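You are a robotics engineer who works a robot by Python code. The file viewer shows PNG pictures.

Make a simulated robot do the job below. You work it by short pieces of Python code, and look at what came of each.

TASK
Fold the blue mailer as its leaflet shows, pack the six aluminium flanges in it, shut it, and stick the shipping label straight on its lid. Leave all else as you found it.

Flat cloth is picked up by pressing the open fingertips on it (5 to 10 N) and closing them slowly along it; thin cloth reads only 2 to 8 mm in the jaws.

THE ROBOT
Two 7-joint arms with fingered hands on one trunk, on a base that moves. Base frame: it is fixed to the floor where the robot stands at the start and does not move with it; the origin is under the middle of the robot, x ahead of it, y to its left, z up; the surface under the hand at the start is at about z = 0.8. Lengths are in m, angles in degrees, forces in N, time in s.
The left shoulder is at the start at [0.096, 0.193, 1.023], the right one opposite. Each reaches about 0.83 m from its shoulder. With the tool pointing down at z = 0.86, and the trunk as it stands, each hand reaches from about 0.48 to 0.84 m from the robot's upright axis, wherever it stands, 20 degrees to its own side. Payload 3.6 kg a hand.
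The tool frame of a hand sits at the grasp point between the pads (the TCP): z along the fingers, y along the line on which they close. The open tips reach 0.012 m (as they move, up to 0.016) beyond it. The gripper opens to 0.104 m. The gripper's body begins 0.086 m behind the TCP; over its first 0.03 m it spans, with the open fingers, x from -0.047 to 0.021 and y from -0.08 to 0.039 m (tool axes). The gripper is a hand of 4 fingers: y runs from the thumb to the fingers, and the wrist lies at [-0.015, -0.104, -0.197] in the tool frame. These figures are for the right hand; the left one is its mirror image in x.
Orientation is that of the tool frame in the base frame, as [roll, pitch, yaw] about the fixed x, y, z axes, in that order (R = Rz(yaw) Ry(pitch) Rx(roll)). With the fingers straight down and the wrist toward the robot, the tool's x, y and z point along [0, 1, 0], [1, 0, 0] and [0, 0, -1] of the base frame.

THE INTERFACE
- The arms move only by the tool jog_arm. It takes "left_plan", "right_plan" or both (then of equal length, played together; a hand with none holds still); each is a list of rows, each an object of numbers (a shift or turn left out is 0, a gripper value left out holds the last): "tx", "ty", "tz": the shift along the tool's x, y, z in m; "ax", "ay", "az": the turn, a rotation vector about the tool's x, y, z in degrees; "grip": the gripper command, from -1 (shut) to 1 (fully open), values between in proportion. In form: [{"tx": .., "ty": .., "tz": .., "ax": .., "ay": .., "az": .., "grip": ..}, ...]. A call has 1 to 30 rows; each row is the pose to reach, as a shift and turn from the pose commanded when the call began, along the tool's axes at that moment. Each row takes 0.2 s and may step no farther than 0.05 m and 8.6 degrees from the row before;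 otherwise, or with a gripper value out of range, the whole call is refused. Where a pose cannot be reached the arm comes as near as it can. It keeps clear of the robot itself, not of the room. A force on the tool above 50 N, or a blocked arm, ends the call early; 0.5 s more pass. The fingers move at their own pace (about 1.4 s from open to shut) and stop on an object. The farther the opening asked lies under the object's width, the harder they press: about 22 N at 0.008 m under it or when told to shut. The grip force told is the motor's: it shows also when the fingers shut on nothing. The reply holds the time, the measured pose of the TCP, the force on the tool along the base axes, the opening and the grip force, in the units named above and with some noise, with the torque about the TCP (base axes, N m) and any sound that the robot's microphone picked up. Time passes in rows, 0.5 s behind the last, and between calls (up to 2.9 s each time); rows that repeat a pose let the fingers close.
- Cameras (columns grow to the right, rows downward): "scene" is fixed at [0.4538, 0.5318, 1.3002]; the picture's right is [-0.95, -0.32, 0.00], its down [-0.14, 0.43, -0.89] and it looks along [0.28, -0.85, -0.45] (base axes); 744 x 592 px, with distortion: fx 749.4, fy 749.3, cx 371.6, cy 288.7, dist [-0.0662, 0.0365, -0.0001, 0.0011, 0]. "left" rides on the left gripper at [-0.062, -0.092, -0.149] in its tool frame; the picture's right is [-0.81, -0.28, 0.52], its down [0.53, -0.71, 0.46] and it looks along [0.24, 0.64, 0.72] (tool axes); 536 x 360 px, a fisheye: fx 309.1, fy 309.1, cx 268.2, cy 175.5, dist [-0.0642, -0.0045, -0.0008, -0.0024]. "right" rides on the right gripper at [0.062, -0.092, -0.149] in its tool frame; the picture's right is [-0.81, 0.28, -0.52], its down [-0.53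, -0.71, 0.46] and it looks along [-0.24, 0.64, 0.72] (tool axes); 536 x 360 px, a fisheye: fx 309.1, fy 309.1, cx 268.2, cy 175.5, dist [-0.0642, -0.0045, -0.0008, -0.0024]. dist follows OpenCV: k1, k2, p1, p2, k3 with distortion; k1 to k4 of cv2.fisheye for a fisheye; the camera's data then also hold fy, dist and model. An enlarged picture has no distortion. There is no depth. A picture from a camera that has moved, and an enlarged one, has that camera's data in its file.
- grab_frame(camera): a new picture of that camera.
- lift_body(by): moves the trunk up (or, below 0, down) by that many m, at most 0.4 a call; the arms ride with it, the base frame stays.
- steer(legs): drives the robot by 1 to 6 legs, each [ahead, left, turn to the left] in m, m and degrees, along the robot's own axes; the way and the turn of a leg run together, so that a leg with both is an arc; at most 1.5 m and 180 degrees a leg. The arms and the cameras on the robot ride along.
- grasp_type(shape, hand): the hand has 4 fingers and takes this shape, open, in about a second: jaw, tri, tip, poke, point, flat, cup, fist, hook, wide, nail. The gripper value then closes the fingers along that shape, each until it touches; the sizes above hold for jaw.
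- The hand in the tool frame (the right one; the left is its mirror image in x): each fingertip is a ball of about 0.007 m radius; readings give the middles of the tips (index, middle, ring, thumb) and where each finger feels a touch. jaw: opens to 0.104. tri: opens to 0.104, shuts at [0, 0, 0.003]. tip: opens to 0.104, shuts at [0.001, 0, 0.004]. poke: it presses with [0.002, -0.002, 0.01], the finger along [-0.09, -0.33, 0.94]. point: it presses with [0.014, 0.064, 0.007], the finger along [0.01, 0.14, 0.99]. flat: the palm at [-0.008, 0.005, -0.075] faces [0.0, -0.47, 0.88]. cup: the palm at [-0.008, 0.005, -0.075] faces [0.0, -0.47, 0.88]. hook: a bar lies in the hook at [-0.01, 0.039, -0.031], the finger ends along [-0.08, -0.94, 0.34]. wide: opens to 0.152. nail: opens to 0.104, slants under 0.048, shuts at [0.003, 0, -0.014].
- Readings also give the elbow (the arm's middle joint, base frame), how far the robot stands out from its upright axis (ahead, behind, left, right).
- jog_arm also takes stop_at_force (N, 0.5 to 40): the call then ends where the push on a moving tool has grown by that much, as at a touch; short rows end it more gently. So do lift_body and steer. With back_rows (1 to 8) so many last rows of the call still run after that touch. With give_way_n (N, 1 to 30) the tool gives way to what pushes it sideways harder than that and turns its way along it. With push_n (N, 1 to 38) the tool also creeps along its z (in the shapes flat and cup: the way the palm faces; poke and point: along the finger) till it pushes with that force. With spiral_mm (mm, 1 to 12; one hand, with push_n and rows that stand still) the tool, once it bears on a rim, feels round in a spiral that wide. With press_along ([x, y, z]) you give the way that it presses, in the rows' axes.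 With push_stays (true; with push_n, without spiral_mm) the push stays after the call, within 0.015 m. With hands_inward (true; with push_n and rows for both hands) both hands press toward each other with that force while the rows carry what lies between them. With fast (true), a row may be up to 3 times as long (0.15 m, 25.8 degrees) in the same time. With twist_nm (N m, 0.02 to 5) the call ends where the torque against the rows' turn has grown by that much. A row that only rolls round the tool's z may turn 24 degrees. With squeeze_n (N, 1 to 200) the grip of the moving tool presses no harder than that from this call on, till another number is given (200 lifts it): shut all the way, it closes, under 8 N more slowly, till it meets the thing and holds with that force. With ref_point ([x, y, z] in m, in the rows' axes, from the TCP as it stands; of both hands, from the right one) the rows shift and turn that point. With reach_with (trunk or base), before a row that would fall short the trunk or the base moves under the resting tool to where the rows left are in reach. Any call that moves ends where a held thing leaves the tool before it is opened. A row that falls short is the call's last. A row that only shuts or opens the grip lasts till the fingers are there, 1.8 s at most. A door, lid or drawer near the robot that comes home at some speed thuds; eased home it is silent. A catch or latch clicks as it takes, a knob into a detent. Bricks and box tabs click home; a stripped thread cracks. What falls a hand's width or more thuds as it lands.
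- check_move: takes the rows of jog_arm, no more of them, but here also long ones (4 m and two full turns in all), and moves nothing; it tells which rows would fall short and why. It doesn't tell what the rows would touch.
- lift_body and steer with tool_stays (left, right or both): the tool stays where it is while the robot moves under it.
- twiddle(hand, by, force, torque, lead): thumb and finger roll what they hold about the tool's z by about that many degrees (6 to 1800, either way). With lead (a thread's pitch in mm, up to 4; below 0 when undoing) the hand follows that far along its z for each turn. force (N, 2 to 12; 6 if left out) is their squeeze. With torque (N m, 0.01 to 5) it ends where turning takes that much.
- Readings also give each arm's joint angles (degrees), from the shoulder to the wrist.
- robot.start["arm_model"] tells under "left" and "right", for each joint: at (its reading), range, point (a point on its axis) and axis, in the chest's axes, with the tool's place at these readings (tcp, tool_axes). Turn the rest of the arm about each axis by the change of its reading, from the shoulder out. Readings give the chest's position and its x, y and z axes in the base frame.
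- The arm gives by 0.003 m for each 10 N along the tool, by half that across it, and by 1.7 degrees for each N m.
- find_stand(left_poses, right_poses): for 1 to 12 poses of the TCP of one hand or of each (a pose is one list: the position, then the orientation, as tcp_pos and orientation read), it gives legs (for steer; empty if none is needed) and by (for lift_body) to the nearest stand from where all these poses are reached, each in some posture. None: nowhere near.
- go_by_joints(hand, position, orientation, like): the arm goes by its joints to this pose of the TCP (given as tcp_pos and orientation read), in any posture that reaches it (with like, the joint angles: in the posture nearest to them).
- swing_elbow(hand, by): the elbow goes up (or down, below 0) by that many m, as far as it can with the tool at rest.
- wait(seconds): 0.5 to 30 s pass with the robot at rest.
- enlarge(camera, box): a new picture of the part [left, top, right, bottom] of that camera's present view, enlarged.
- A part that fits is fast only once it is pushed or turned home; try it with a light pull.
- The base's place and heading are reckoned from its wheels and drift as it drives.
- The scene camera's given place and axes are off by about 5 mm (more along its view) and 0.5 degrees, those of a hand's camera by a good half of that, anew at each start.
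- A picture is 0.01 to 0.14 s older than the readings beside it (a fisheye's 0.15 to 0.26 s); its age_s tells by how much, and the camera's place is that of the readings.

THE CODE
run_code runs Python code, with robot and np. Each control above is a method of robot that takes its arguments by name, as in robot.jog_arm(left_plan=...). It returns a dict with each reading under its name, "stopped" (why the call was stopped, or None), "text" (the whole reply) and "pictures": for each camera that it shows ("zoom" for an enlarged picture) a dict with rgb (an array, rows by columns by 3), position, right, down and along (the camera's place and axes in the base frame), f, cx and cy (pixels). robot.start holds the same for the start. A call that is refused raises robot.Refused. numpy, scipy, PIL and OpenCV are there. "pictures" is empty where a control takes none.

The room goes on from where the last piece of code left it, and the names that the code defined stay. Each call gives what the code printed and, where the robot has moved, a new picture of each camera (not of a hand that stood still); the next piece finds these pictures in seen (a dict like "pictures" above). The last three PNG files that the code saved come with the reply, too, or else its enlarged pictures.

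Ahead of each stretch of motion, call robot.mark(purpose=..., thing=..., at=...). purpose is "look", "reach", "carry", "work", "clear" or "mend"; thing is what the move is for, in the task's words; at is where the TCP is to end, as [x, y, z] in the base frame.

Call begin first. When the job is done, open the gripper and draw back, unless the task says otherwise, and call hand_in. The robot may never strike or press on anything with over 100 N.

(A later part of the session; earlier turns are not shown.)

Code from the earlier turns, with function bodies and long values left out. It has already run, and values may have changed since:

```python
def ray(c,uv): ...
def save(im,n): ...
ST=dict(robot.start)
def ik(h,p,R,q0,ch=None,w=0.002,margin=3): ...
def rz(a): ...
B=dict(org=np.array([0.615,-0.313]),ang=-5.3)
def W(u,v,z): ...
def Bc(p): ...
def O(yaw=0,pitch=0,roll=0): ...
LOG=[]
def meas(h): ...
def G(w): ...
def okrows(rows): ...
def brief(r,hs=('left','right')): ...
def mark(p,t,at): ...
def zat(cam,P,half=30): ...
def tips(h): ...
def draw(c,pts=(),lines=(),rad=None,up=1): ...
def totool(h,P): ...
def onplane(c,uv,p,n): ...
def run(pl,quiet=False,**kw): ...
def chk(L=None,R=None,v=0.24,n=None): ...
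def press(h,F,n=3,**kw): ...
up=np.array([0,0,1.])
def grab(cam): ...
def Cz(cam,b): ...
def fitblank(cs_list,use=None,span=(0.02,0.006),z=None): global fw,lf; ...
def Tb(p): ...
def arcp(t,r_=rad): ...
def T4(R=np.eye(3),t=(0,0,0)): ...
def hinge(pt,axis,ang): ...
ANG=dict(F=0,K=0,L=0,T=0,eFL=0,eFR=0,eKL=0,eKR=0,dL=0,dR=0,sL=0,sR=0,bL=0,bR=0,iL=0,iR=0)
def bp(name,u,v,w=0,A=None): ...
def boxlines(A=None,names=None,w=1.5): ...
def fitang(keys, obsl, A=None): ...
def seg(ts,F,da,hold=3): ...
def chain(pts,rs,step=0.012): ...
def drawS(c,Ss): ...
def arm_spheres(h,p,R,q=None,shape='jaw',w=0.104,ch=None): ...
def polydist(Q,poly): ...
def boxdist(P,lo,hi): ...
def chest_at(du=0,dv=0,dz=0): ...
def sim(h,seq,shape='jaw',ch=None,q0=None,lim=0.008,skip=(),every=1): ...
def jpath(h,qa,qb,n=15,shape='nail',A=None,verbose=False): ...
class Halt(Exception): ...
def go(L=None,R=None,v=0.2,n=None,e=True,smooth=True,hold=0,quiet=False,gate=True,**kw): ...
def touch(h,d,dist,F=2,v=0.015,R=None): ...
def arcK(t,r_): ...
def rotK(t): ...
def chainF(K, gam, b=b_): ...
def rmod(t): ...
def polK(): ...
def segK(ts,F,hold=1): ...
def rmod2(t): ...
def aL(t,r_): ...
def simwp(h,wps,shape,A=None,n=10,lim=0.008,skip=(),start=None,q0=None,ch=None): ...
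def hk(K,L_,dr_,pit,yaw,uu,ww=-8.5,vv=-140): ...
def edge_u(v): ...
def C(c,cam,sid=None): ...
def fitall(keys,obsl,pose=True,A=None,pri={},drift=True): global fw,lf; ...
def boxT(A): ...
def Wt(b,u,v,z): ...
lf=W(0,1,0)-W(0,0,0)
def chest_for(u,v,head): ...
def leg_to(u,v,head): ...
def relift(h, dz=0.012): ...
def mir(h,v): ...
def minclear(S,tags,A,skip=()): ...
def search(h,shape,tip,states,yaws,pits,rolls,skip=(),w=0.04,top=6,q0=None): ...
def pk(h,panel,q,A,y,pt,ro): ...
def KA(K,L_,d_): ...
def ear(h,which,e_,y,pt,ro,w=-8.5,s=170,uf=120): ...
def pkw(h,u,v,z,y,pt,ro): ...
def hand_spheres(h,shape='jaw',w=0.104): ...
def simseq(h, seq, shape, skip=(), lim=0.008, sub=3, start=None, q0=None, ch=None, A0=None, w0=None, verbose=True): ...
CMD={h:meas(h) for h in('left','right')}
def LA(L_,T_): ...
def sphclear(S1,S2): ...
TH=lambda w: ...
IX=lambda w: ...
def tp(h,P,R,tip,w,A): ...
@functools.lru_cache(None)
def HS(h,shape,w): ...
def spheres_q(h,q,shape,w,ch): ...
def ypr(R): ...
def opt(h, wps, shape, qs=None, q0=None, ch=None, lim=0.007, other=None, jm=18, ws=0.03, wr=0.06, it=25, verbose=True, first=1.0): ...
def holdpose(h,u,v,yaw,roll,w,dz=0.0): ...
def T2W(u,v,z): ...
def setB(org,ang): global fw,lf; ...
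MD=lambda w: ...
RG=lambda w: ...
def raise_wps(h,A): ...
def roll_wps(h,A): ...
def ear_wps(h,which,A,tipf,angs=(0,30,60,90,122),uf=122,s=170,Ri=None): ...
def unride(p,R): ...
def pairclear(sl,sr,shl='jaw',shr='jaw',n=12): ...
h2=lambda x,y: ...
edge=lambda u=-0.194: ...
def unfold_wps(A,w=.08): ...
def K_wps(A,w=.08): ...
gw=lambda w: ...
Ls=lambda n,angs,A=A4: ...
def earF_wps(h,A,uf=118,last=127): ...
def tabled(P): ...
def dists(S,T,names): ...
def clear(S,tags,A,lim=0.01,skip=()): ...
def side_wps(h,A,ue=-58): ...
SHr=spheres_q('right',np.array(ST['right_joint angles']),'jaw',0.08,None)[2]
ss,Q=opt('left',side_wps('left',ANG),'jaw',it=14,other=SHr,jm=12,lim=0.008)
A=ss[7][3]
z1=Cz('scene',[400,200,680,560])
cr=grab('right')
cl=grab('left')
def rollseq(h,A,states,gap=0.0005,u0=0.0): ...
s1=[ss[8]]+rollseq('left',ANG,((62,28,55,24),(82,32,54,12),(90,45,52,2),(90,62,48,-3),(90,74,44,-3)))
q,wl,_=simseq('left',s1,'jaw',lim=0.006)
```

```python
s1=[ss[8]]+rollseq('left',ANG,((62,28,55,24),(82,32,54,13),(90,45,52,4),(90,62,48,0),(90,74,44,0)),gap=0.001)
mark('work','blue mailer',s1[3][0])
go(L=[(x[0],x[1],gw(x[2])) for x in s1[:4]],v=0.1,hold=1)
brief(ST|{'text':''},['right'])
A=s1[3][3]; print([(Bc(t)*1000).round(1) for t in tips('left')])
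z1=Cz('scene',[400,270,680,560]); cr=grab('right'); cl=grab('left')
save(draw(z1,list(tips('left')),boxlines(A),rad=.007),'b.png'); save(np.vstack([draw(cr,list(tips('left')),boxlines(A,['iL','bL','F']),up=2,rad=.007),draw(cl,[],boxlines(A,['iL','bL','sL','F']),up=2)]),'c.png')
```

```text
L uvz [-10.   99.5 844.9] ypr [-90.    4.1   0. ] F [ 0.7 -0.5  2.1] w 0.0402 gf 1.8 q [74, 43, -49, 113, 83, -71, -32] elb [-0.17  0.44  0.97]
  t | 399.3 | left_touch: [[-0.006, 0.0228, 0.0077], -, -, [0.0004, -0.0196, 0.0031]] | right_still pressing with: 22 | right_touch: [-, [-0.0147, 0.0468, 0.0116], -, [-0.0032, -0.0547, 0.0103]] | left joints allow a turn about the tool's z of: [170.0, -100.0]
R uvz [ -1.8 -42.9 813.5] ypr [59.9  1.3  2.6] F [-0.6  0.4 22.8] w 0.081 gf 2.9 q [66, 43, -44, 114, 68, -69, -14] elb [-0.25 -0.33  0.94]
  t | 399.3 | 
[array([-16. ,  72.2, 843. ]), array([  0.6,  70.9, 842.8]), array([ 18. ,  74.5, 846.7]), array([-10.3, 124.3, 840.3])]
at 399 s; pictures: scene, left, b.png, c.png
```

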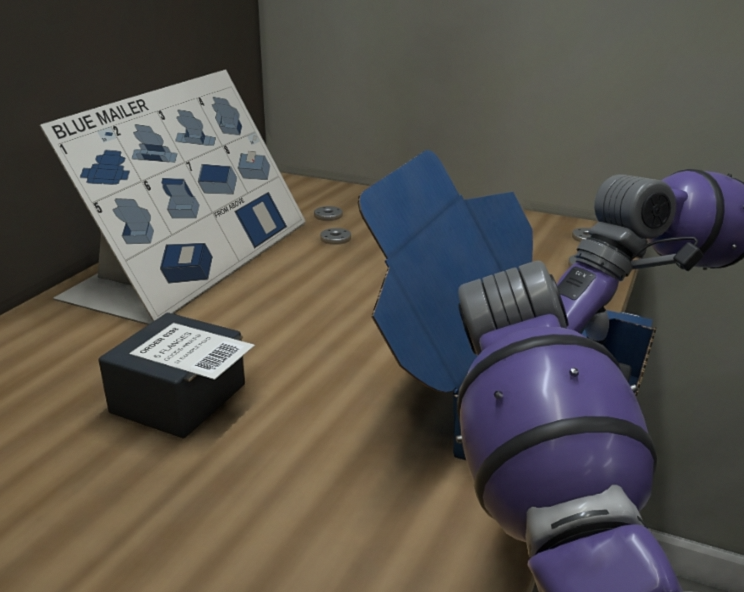

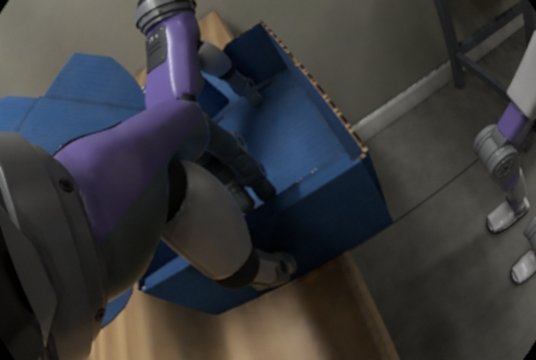

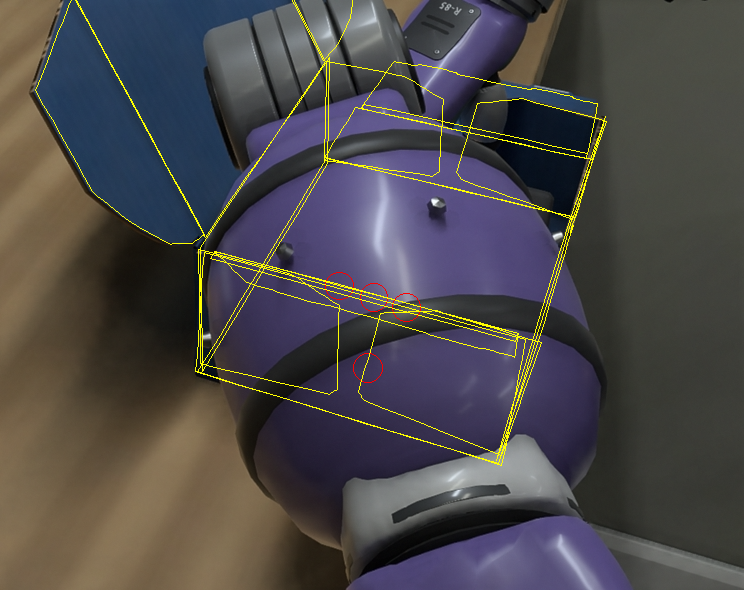

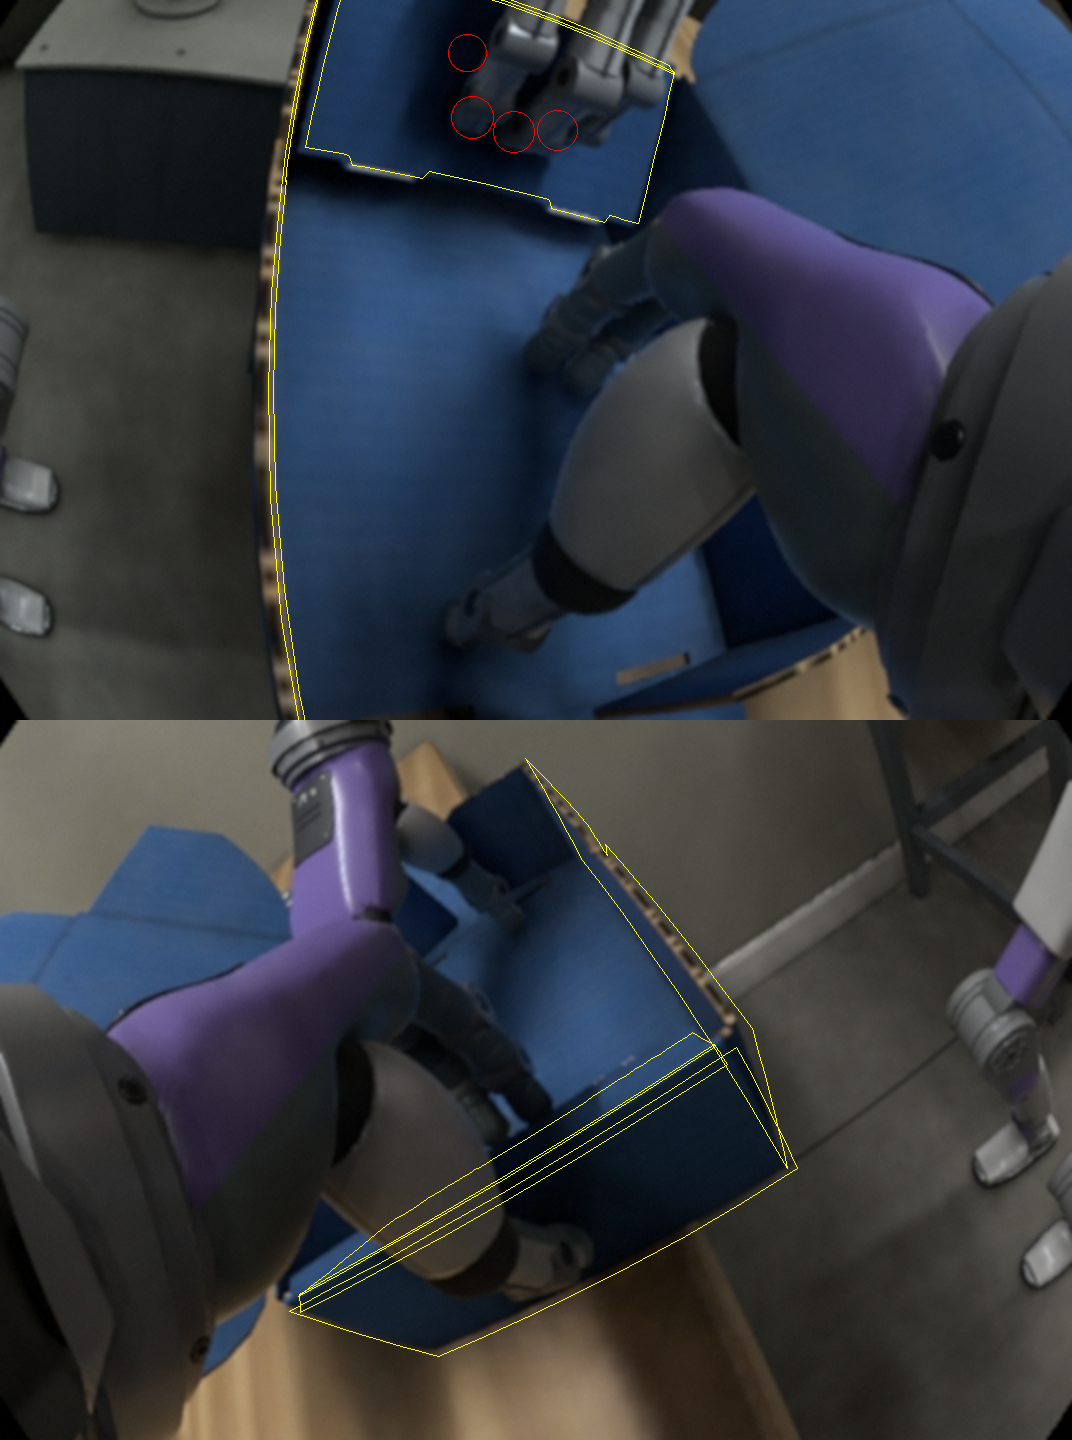

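```python
off=-lf*0.001
wp=[(x[0]+off,x[1],gw(x[2])) for x in s1[4:]]+[(W(-0.011,0.1135,0.839),O(-90,0,0),G(0.003))]
mark('work','blue mailer',wp[-1][0])
go(L=wp,n=8,e=False,hold=3)
brief(ST|{'text':''},['right'])
A=dict(ANG,bL=90,iL=90); print([(Bc(t)*1000).round(1) for t in tips('left')])
z2=zat('right',bp('floor',0,110,20,A),75); cl=grab('left')
save(z2['rgb'],'a.png'); save(draw(z2,[],boxlines(A,['iL'])),'b.png'); save(draw(cl,[],boxlines(A,['iL','bL','sL','F']),up=2),'c.png')
```

```text
L uvz [-10.5 112.3 838.7] ypr [-90.    0.3   0.1] F [ 0.3 -5.4  0.8] w 0.0229 gf 19.2 q [75, 44, -50, 113, 82, -73, -32] elb [-0.16  0.44  0.97]
  t | 402.0 | left_mean force: [-0.68, -5.2, 1.33] | left_touch: [[-0.006, 0.0151, 0.0049], [0.0113, 0.0147, 0.0049], [0.0271, 0.0144, 0.0013], [-0.0005, -0.0071, 0.0011]] | right_mean force: [-0.51, 0.94, 22.37] | right_still pressing with: 22 | right_touch: [-, [-0.0156, 0.0486, 0.0105], -, [-0.0033, -0.0545, 0.0104]] | left joints allow a turn about the tool's z of: [170.0, -100.0]
R uvz [ -0.8 -43.6 814.6] ypr [59.9  1.2  2.7] F [-1.2  0.3 21.6] w 0.0783 gf 2.0 q [66, 43, -44, 114, 68, -69, -14] elb [-0.25 -0.34  0.95]
  t | 402.0 | 
[array([-16.1,  92.7, 834.3]), array([  0.8,  92.4, 835.8]), array([ 16.5,  93.6, 838.8]), array([-10.6, 123.8, 838.1])]
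at 404 s; pictures: scene, left, a.png, b.png, c.png
```

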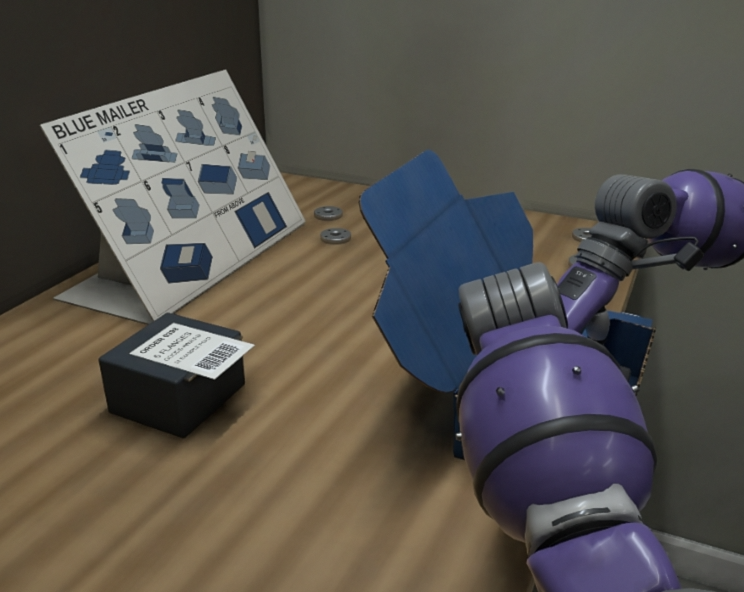

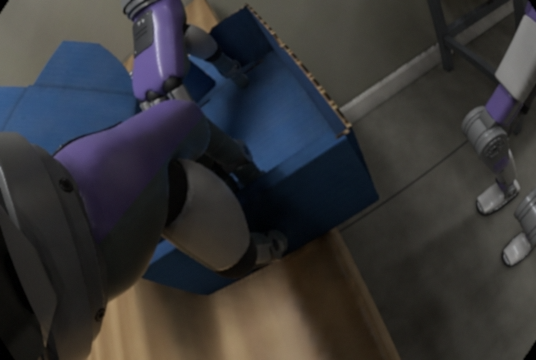

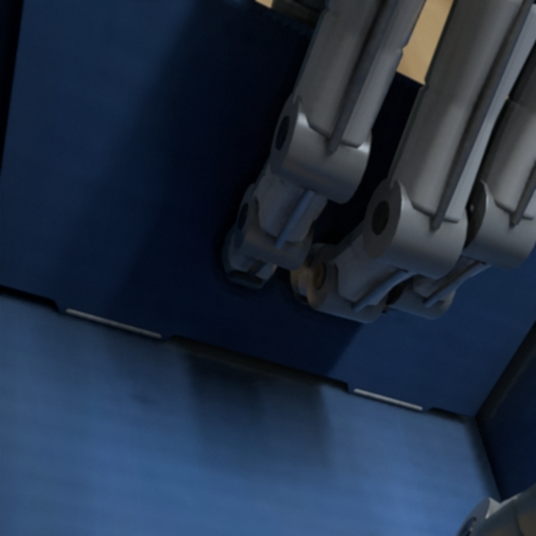

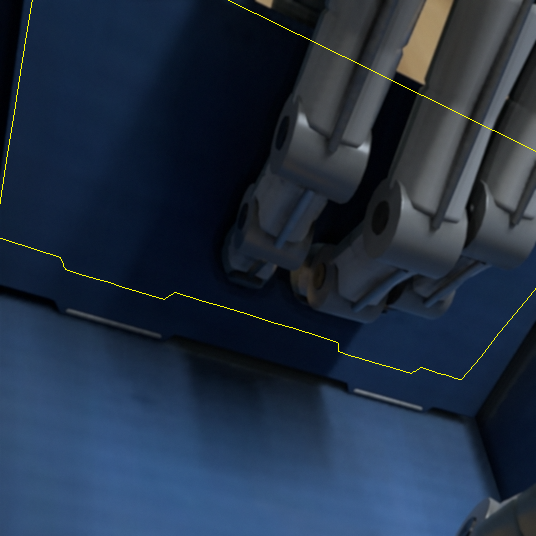

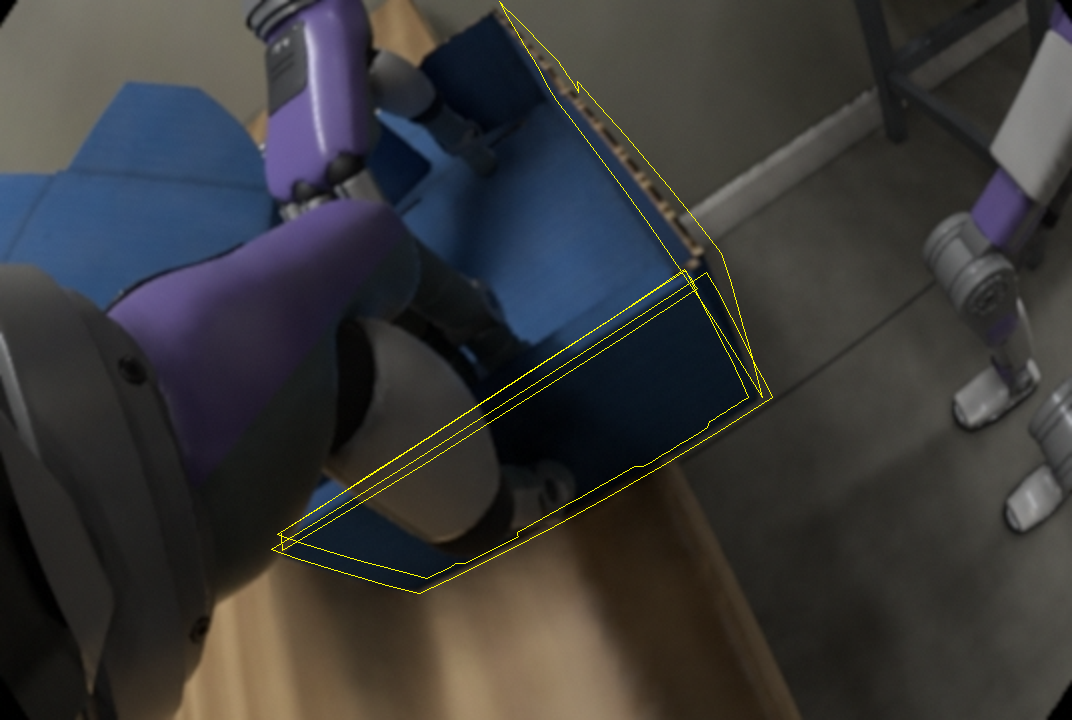

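```python
R_=O(-90,0,0)
mark('work','blue mailer',W(-0.011,0.1135,0.821))
go(L=[(W(-0.011,0.110,0.837),R_,G(0.031)),(W(-0.011,0.109,0.821),R_,G(0.031))],n=4,e=False)
go(L=[(W(-0.011,0.1135,0.821),R_,-1.0)],n=3,e=False,hold=4,squeeze_n=200)
brief(ST|{'text':''},['right'])
print([(Bc(t)*1000).round(1) for t in tips('left')])
z2=zat('right',bp('floor',0,110,20,A),75); cl=grab('left')
save(z2['rgb'],'a.png'); save(draw(z2,[],boxlines(A,['iL'])),'b.png')
```

```text
L uvz [-10.9 112.3 820.3] ypr [-90.   -0.1   0.1] F [-0.4  0.   0.8] w 0.0304 gf 0.2 q [74, 43, -51, 112, 80, -72, -33] elb [-0.17  0.44  0.96]
  t | 406.2 | right_still pressing with: 22 | right_touch: [-, [-0.0149, 0.0471, 0.0104], -, [-0.0012, -0.0545, 0.0096]] | left joints allow a turn about the tool's z of: [170.0, -100.0]
L uvz [-11.8 114.7 820.4] ypr [-90.1  -0.    0. ] F [-2.  -0.1 -0.5] w 0.0056 gf 22.1 q [73, 44, -51, 112, 80, -72, -34] elb [-0.17  0.44  0.97]
  t | 408.1 | left_mean force: [-0.6, -0.86, 0.12] | left_touch: [[-0.0034, 0.0054, 0.0037], [0.011, 0.0048, 0.0037], [0.0265, 0.005, 0.0002], [0.0009, -0.0045, 0.0018]] | right_mean force: [0.37, 0.87, 21.81] | right_still pressing with: 22 | right_touch: [-, [-0.015, 0.0468, 0.0112], -, [-0.0017, -0.0543, 0.0105]] | left joints allow a turn about the tool's z of: [170.0, -100.0]
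R uvz [ -0.9 -43.3 814.8] ypr [60.   1.2  2.5] F [-0.   0.9 21.5] w 0.0805 gf 1.7 q [66, 43, -44, 114, 68, -69, -14] elb [-0.25 -0.34  0.95]
  t | 408.1 | 
[array([-15.3, 104.3, 816.4]), array([  0.5, 104.5, 817.3]), array([ 15. , 105.4, 819.9]), array([-10.7, 124.2, 818.2])]
at 408 s; pictures: scene, left, a.png, b.png
```

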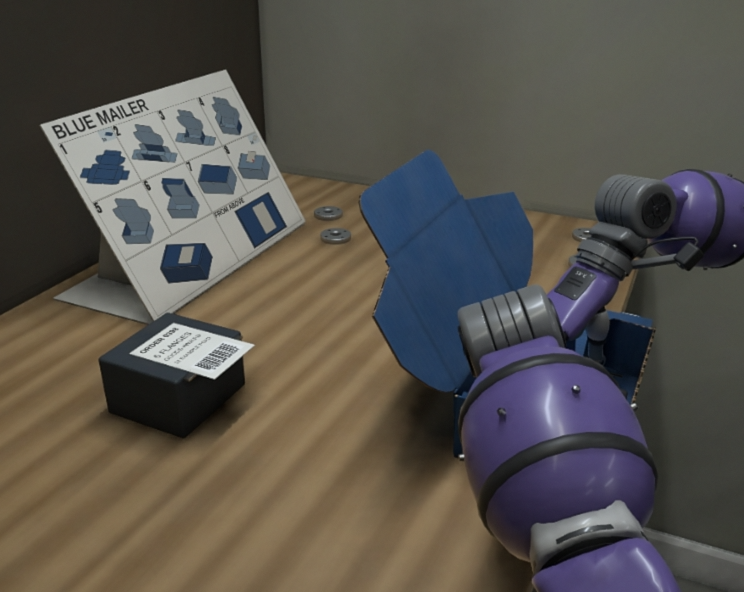

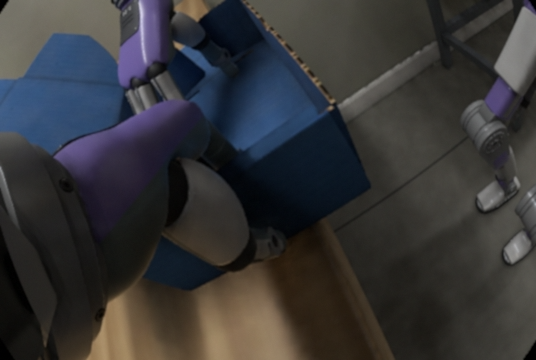

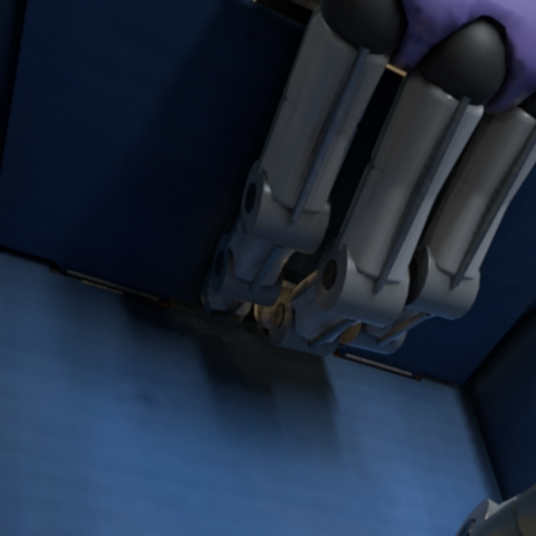

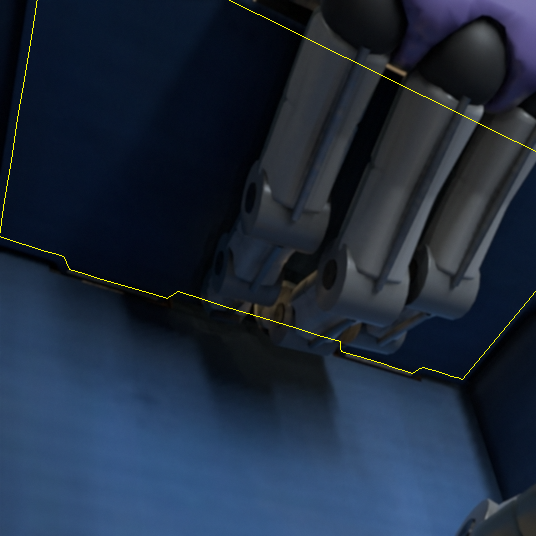

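```python
print(LOG[-1]['text']); print([l for l in LOG[-2]['text'].split('\n') if 'click' in l or 'sound' in l or 'hear' in l])
z2=zat('right',bp('floor',-40,111,2,A),20); z3=zat('right',bp('floor',42,111,2,A),20)
br=lambda c,k=2.2:np.clip(c['rgb'].astype(float)*k,0,255).astype(np.uint8)
save(np.hstack([br(z2),br(z3)]),'a.png')
z4=zat('left',bp('bL',-70,196,0,A),30); save(br(z4,1.8),'b.png')
```

```text
t: 408.1
left_tcp_pos: [0.4808, -0.0738, 0.8204]
left_orientation: [180.0, 0.0, -8.0]
left_contact_force: [-2.0, 0.2, -0.5]
left_mean force: [-0.6, -0.86, 0.12]
left_ft_torque: [0.0, 0.0, -0.09]
left_grip_width: 0.0056
left_finger_force: 22.1
left_shape: jaw
left_fingertips: [[-0.0035, 0.0105, 0.004], [0.0123, 0.0102, 0.0031], [0.0268, 0.0093, 0.0005], [0.0011, -0.0095, 0.0022]]
left_touch: [[-0.0034, 0.0054, 0.0037], [0.011, 0.0048, 0.0037], [0.0265, 0.005, 0.0002], [0.0009, -0.0045, 0.0018]]
left_joint angles: [73.2, 43.8, -50.8, 112.2, 80.3, -71.8, -33.5]
left_elbow: [0.3704, 0.2743, 0.9655]
right_tcp_pos: [0.4699, -0.2318, 0.8148]
right_orientation: [178.8, -2.5, 142.2]
right_contact_force: [0.1, 0.9, 21.5]
right_mean force: [0.37, 0.87, 21.81]
right_still pressing with: 22
right_ft_torque: [-0.68, 0.43, -0.01]
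right_grip_width: 0.0805
right_finger_force: 1.7
right_shape: jaw
right_fingertips: [[0.0064, 0.0442, 0.0054], [-0.0111, 0.0473, 0.0035], [-0.028, 0.0472, -0.0004], [0.0, -0.0502, 0.0027]]
right_touch: [-, [-0.015, 0.0468, 0.0112], -, [-0.0017, -0.0543, 0.0105]]
right_joint angles: [66.2, 43.1, -43.8, 114.0, 68.0, -69.2, -13.8]
right_elbow: [0.1862, -0.4884, 0.9458]
left joints allow a turn about the tool's z of: [170.0, -100.0]
trunk travel left (down, up): [-0.364, 0.172]
robot x, y, heading: [0.0411, -0.0539, -12.1]
stands out: [0.522, 0.27, 0.469, 0.468]
chest position: [0.0964, -0.0671, 1.1416]
chest axes: [[0.8394, -0.1831, -0.5117], [0.2129, 0.9771, -0.0004], [0.5, -0.1087, 0.8592]]
stops so far: 1
[]
at 408 s; pictures: a.png, b.png
```

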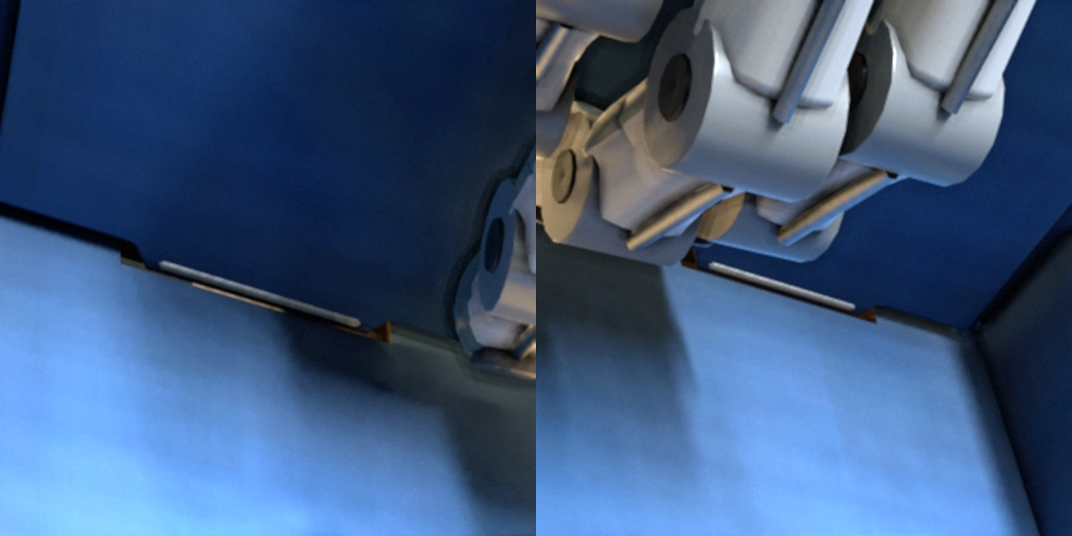

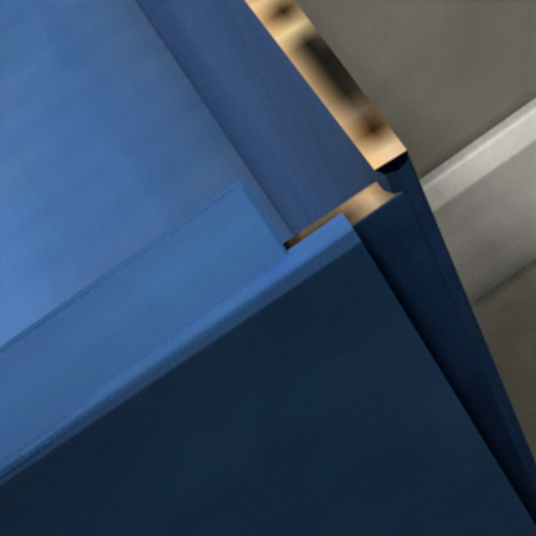

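```python
mark('work','blue mailer',W(-0.011,0.1135,0.817))
r=press('left',12,n=4)
print([(Bc(t)*1000).round(1) for t in tips('left')])
z2=zat('right',bp('floor',-40,111,2,A),20); z3=zat('right',bp('floor',42,111,2,A),20)
save(np.hstack([br(z2),br(z3)]),'a.png')
z4=zat('left',bp('bL',-70,196,0,A),30); save(br(z4,1.8),'b.png')
```

```text
L uvz [-12.6 113.7 817.6] ypr [-90.3   0.4   0.3] F [-5.   2.4 12.6] w 0.0062 gf 21.8 q [73, 44, -51, 112, 80, -71, -34] elb [-0.17  0.44  0.97]
  t | 409.2 | left_mean force: [-3.73, 2.28, 9.74] | left_touch: [[-0.0031, 0.0054, 0.0037], [0.0115, 0.0061, 0.003], [0.027, 0.0052, 0.0006], [0.0009, -0.0046, 0.0022]] | right_mean force: [1.15, 0.35, 21.03] | right_still pressing with: 22 | right_touch: [-, [-0.0162, 0.0478, 0.0103], -, [-0.0015, -0.0556, 0.0097]] | left joints allow a turn about the tool's z of: [170.0, -100.0]
[array([-16.1, 103.2, 813.7]), array([ -0.9, 104.4, 814.3]), array([ 14.2, 104.3, 817.3]), array([-11.4, 123.2, 815.3])]
at 409 s; pictures: scene, a.png, b.png
```

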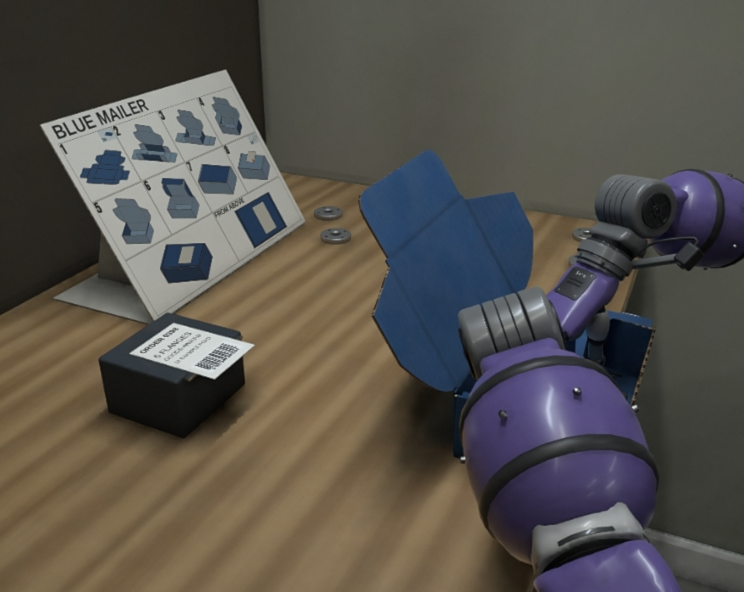

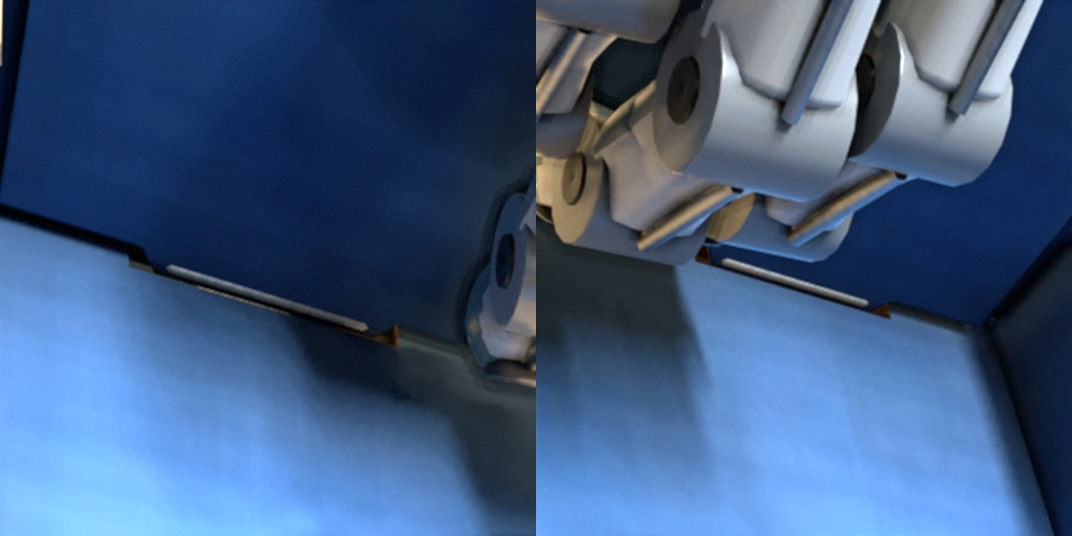

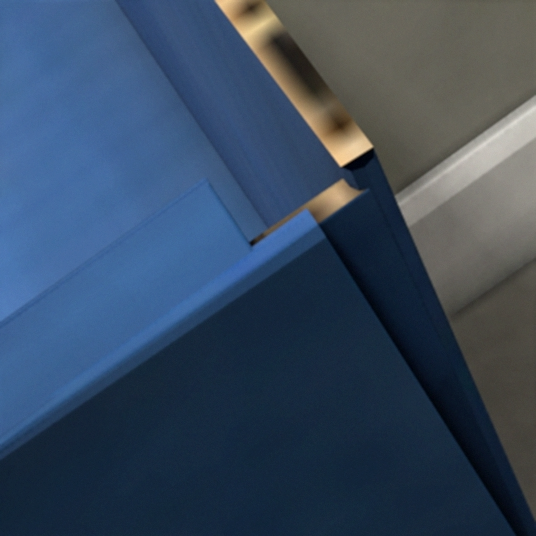

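```python
keys=set()
for l in LOG: keys|=set(l.keys())
print([k for k in keys if not k.startswith(('left_','right_'))])
z2=zat('right',bp('floor',-40,111,2,A),12); z3=zat('right',bp('floor',-26,111,2,A),7)
print(Bc(z2['position']))
save(np.hstack([br(z2,2.6),br(z3,2.6)]),'a.png')
z5=zat('scene',bp('sL',76,150,0,A),45); save(br(z5,2),'b.png')
z6=zat('right',bp('bL',70,196,0,A),22); save(br(z6,2),'c.png')
```

```text
["right joints allow a turn about the tool's z of", 'chest axes', 'chest position', 'stopped in row 4 (right hand)', "left joints allow a turn about the tool's z of", 'stopped in row 7 (right hand)', 'the trunk leant on something, up to 10 N', 'stopped in row 6 (right hand)', 'robot x, y, heading', 'the trunk leant on something, up to 17 N', 'stands out', 'stopped', 'stopped in row 6 (left hand)', 'the trunk leant on something, up to 19 N', 'stopped in row 5 (right hand)', 't', 'stopped in row 5 (left hand)', 'trunk travel left (down, up)', 'text', 'right hand out of reach, approached as far as the arm can', 'stops so far']
[-0.0945 -0.0989  0.9595]
at 409 s; pictures: a.png, b.png, c.png
```

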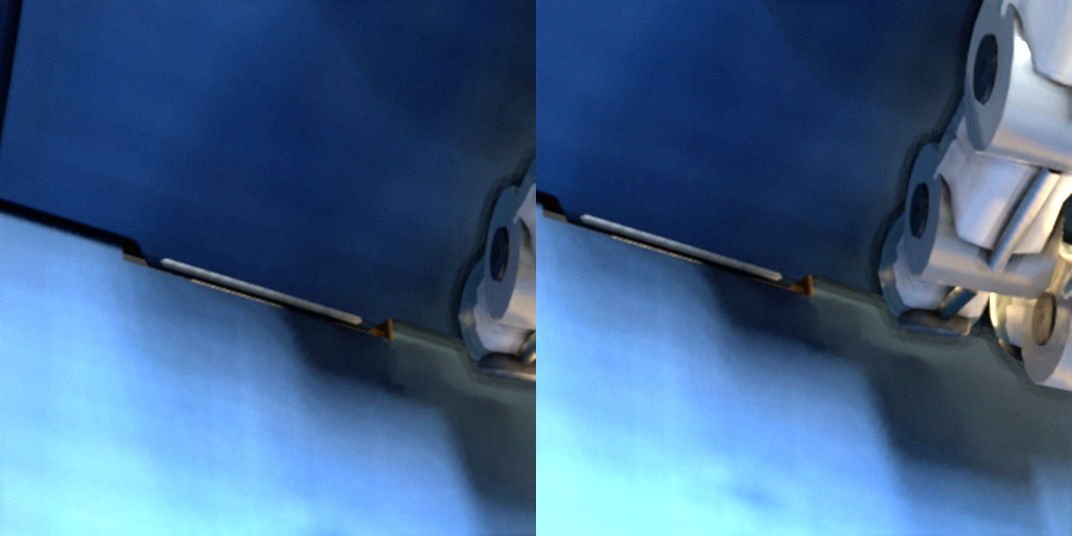

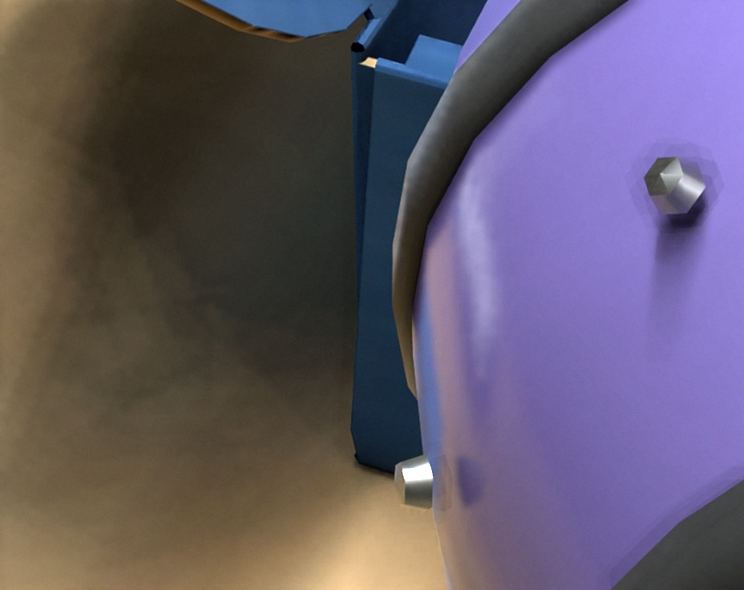

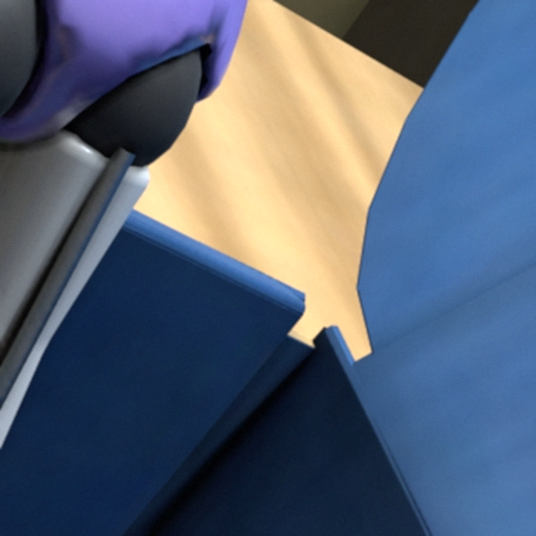

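```python
relift('left'); p0,R0=CMD['left']; R_=O(-90,0,0)
mark('reach','blue mailer',W(0,0.12,0.90))
go(L=[(p0+up*0.003,R0,G(0.034))],n=3,e=False)
z2=zat('right',bp('floor',-40,111,2,A),20); save(br(z2),'a.png')
assert not any(t is not None for t in ST.get('left_touch',[])) or 'left_touch' not in LOG[-1]
go(L=[(W(-0.008,0.114,0.875),R_,G(0.034)),(W(0.0,0.118,0.905),R_,G(0.025)),(W(0.003,0.12,0.903),R_,-1.0)],v=0.14,hold=1)
z2=zat('right',bp('floor',0,111,40,A),90); z4=zat('left',bp('bL',-20,196,0,A),70)
save(draw(z2,list(tips('left')),boxlines(A,['iL','bL']),rad=.007),'b.png'); save(draw(z4,list(tips('left')),boxlines(A,['sL','bL']),rad=.007),'c.png')
print([(Bc(t)*1000).round(1) for t in tips('left')])
```

```text
L uvz [ -9.9 115.  815.5] ypr [-90.   -0.    0.1] F [-1.1  0.1  0.2] w 0.0251 gf 0.1 q [73, 44, -51, 112, 80, -71, -34] elb [-0.17  0.44  0.96]
  t | 410.3 | right_still pressing with: 22 | right_touch: [-, [-0.0149, 0.0459, 0.011], -, [-0.0018, -0.0554, 0.0094]] | left joints allow a turn about the tool's z of: [160.0, -100.0]
L uvz [  4.5 119.5 899.8] ypr [-90.   -0.5  -0.1] F [-0.8 -0.1 -0.1] w 0.0112 gf 0.1 q [83, 43, -46, 112, 87, -81, -29] elb [-0.14  0.44  0.99]
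  t | 412.1 | right_still pressing with: 22 | right_touch: [-, [-0.0153, 0.047, 0.0103], -, [-0.0022, -0.0554, 0.0091]] | left joints allow a turn about the tool's z of: [160.0, -170.0]
[array([ -1.2, 106.9, 895.5]), array([ 15.5, 105.8, 896.2]), array([ 31.4, 107.3, 899.1]), array([  4.4, 133.5, 896.9])]
at 412 s; pictures: scene, left, a.png, b.png, c.png
```

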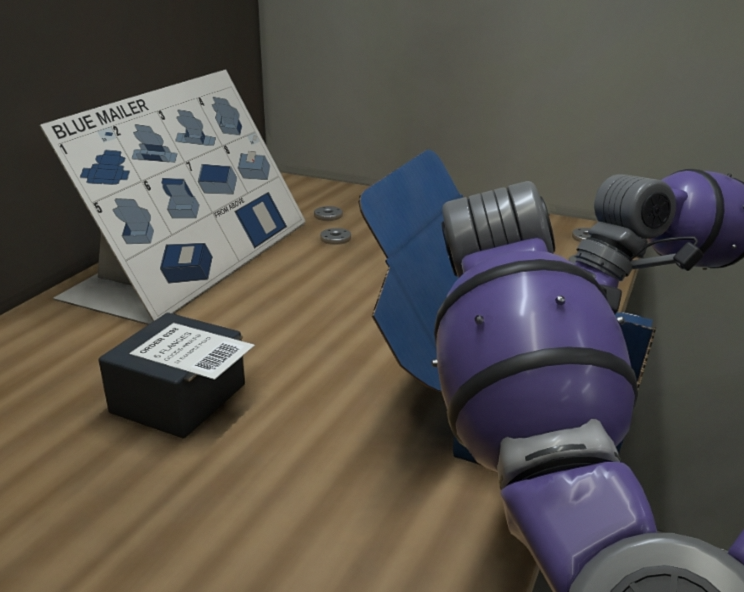

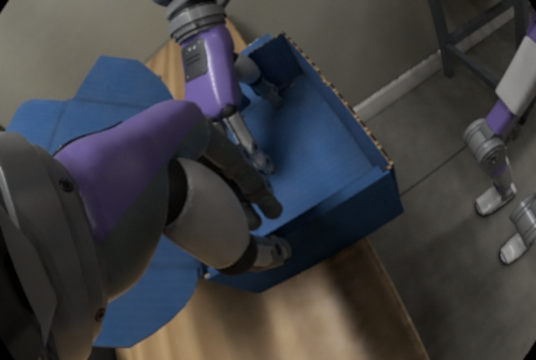

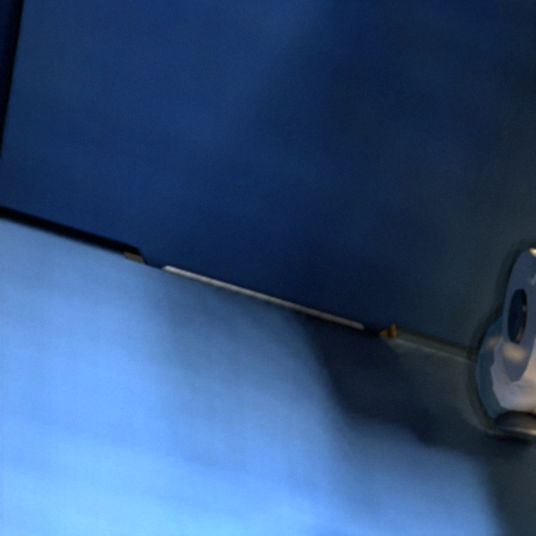

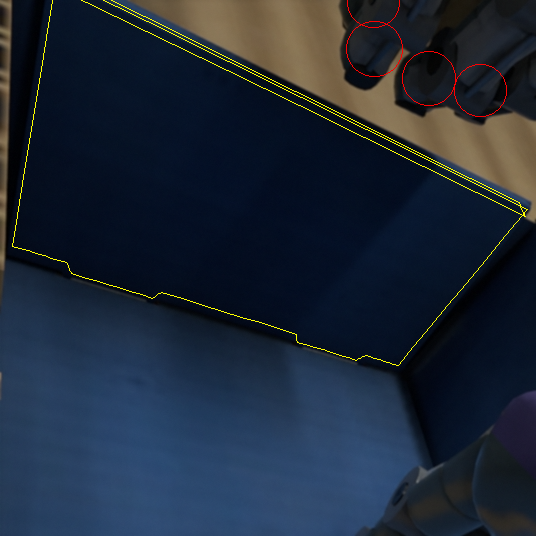

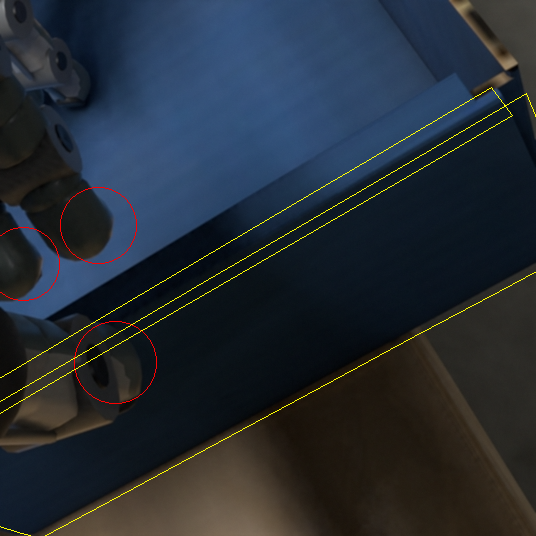

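```python
def line_vz(obs):
    # line parallel to u seen at one pixel in each camera -> (v,z)
    M=[];b=[]
    for c,uv in obs:
        o=Bc(c['position']); d=rz(-B['ang'])@ray(c,uv); M.append([d[2],-d[1]]); b.append(d[2]*o[1]-d[1]*o[2])
    return np.linalg.lstsq(np.array(M),np.array(b),rcond=None)[0]
z2=zat('right',bp('bL',10,198,0,A),40); z4=zat('left',bp('bL',-30,198,0,A),40)
save(br(z2,2),'a.png'); save(br(z4,2),'b.png')
print(ST['left_fingertips'])
```

```text
[[-0.0057, 0.0127, 0.0042], [0.011, 0.0138, 0.0035], [0.0269, 0.0122, 0.0005], [-0.0001, -0.0139, 0.003]]
at 412 s; pictures: a.png, b.png
```

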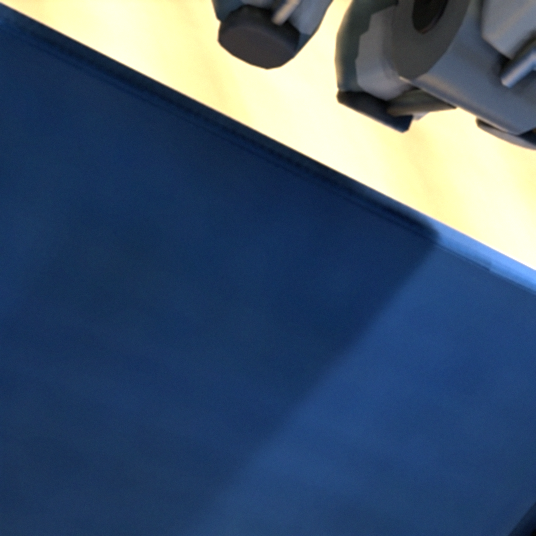

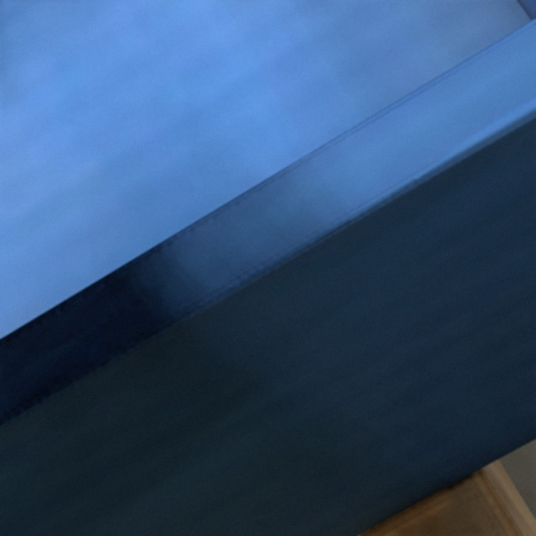

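```python
print(line_vz([(z2,(268,153)),(z4,(268,182))]),line_vz([(z2,(268,143)),(z4,(268,182))]))
vi,zi=line_vz([(z2,(268,150)),(z4,(268,182))])
CMD['left']=meas('left')
pt=W(0.003,vi+0.003+0.0075,0.895)
mark('work','blue mailer',W(0.003,vi+0.0105,0.888))
go(L=[(pt,O(-90,0,0))],n=2,e=False)
touch('left',-up,0.016,F=3,v=0.02)
print([(Bc(t)*1000).round(1) for t in tips('left')])
press('left',20,n=4)
print([(Bc(t)*1000).round(1) for t in tips('left')])
z2=zat('right',bp('floor',-40,111,2,A),20); z6=zat('right',bp('bL',70,196,0,A),22); z4=zat('left',bp('bL',-20,196,0,A),70)
save(br(z2),'a.png'); save(br(z6,2),'b.png'); save(br(z4,1.6),'c.png')
```

```text
[0.1078 0.878 ] [0.1083 0.8788]
L uvz [  3. 119. 895.] ypr [-89.7   0.2  -0.1] F [-0.2  0.3 -0.5] w 0.0 gf 21.9 q [82, 43, -46, 113, 87, -80, -29] elb [-0.14  0.44  0.99]
  t | 413.2 | right_still pressing with: 22 | right_touch: [-, [-0.0147, 0.0465, 0.0106], -, [-0.0015, -0.0554, 0.0104]] | left joints allow a turn about the tool's z of: [160.0, -170.0]
L uvz [  2.8 119.6 890.8] ypr [-89.7   0.2  -0.2] F [-0.1  0.2  1.5] w 0.0 gf 22.3 q [81, 43, -47, 112, 87, -80, -29] elb [-0.15  0.44  0.99]
  t | 415.1 | right_still pressing with: 22 | right_touch: [-, [-0.0151, 0.0473, 0.0112], -, [-0.0021, -0.0553, 0.01]] | left joints allow a turn about the tool's z of: [160.0, -170.0] | stopped in row 4 (left hand): the force on the tool changed by as much as was asked; the commanded pose now lies on the row's line, as far along as the tool got
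[array([ -1.6, 121.8, 889.4]), array([ 15.3, 114.5, 886.4]), array([ 31. , 115.7, 891.2]), array([  5.6, 116. , 891. ])]
L uvz [  4.5 117.8 887.9] ypr [-89.5   0.6   0.3] F [-1.2 -0.2 18.9] w 0.0 gf 22.4 q [80, 43, -47, 112, 86, -79, -30] elb [-0.15  0.44  0.99]
  t | 416.1 | left_mean force: [-0.41, -0.77, 12.77] | left_touch: [-, [0.0075, 0.0031, 0.0051], -, -] | right_mean force: [1.18, 1.3, 21.15] | right_still pressing with: 22 | right_touch: [-, [-0.0161, 0.0477, 0.0111], -, [-0.0021, -0.0546, 0.0097]] | left joints allow a turn about the tool's z of: [160.0, -170.0] | heard: click, click
[array([  0.1, 120. , 886.5]), array([ 16.9, 113.5, 886.1]), array([ 32.6, 114. , 888.6]), array([  7.2, 114.1, 888.9])]
at 416 s; pictures: scene, left, a.png, b.png, c.png
```

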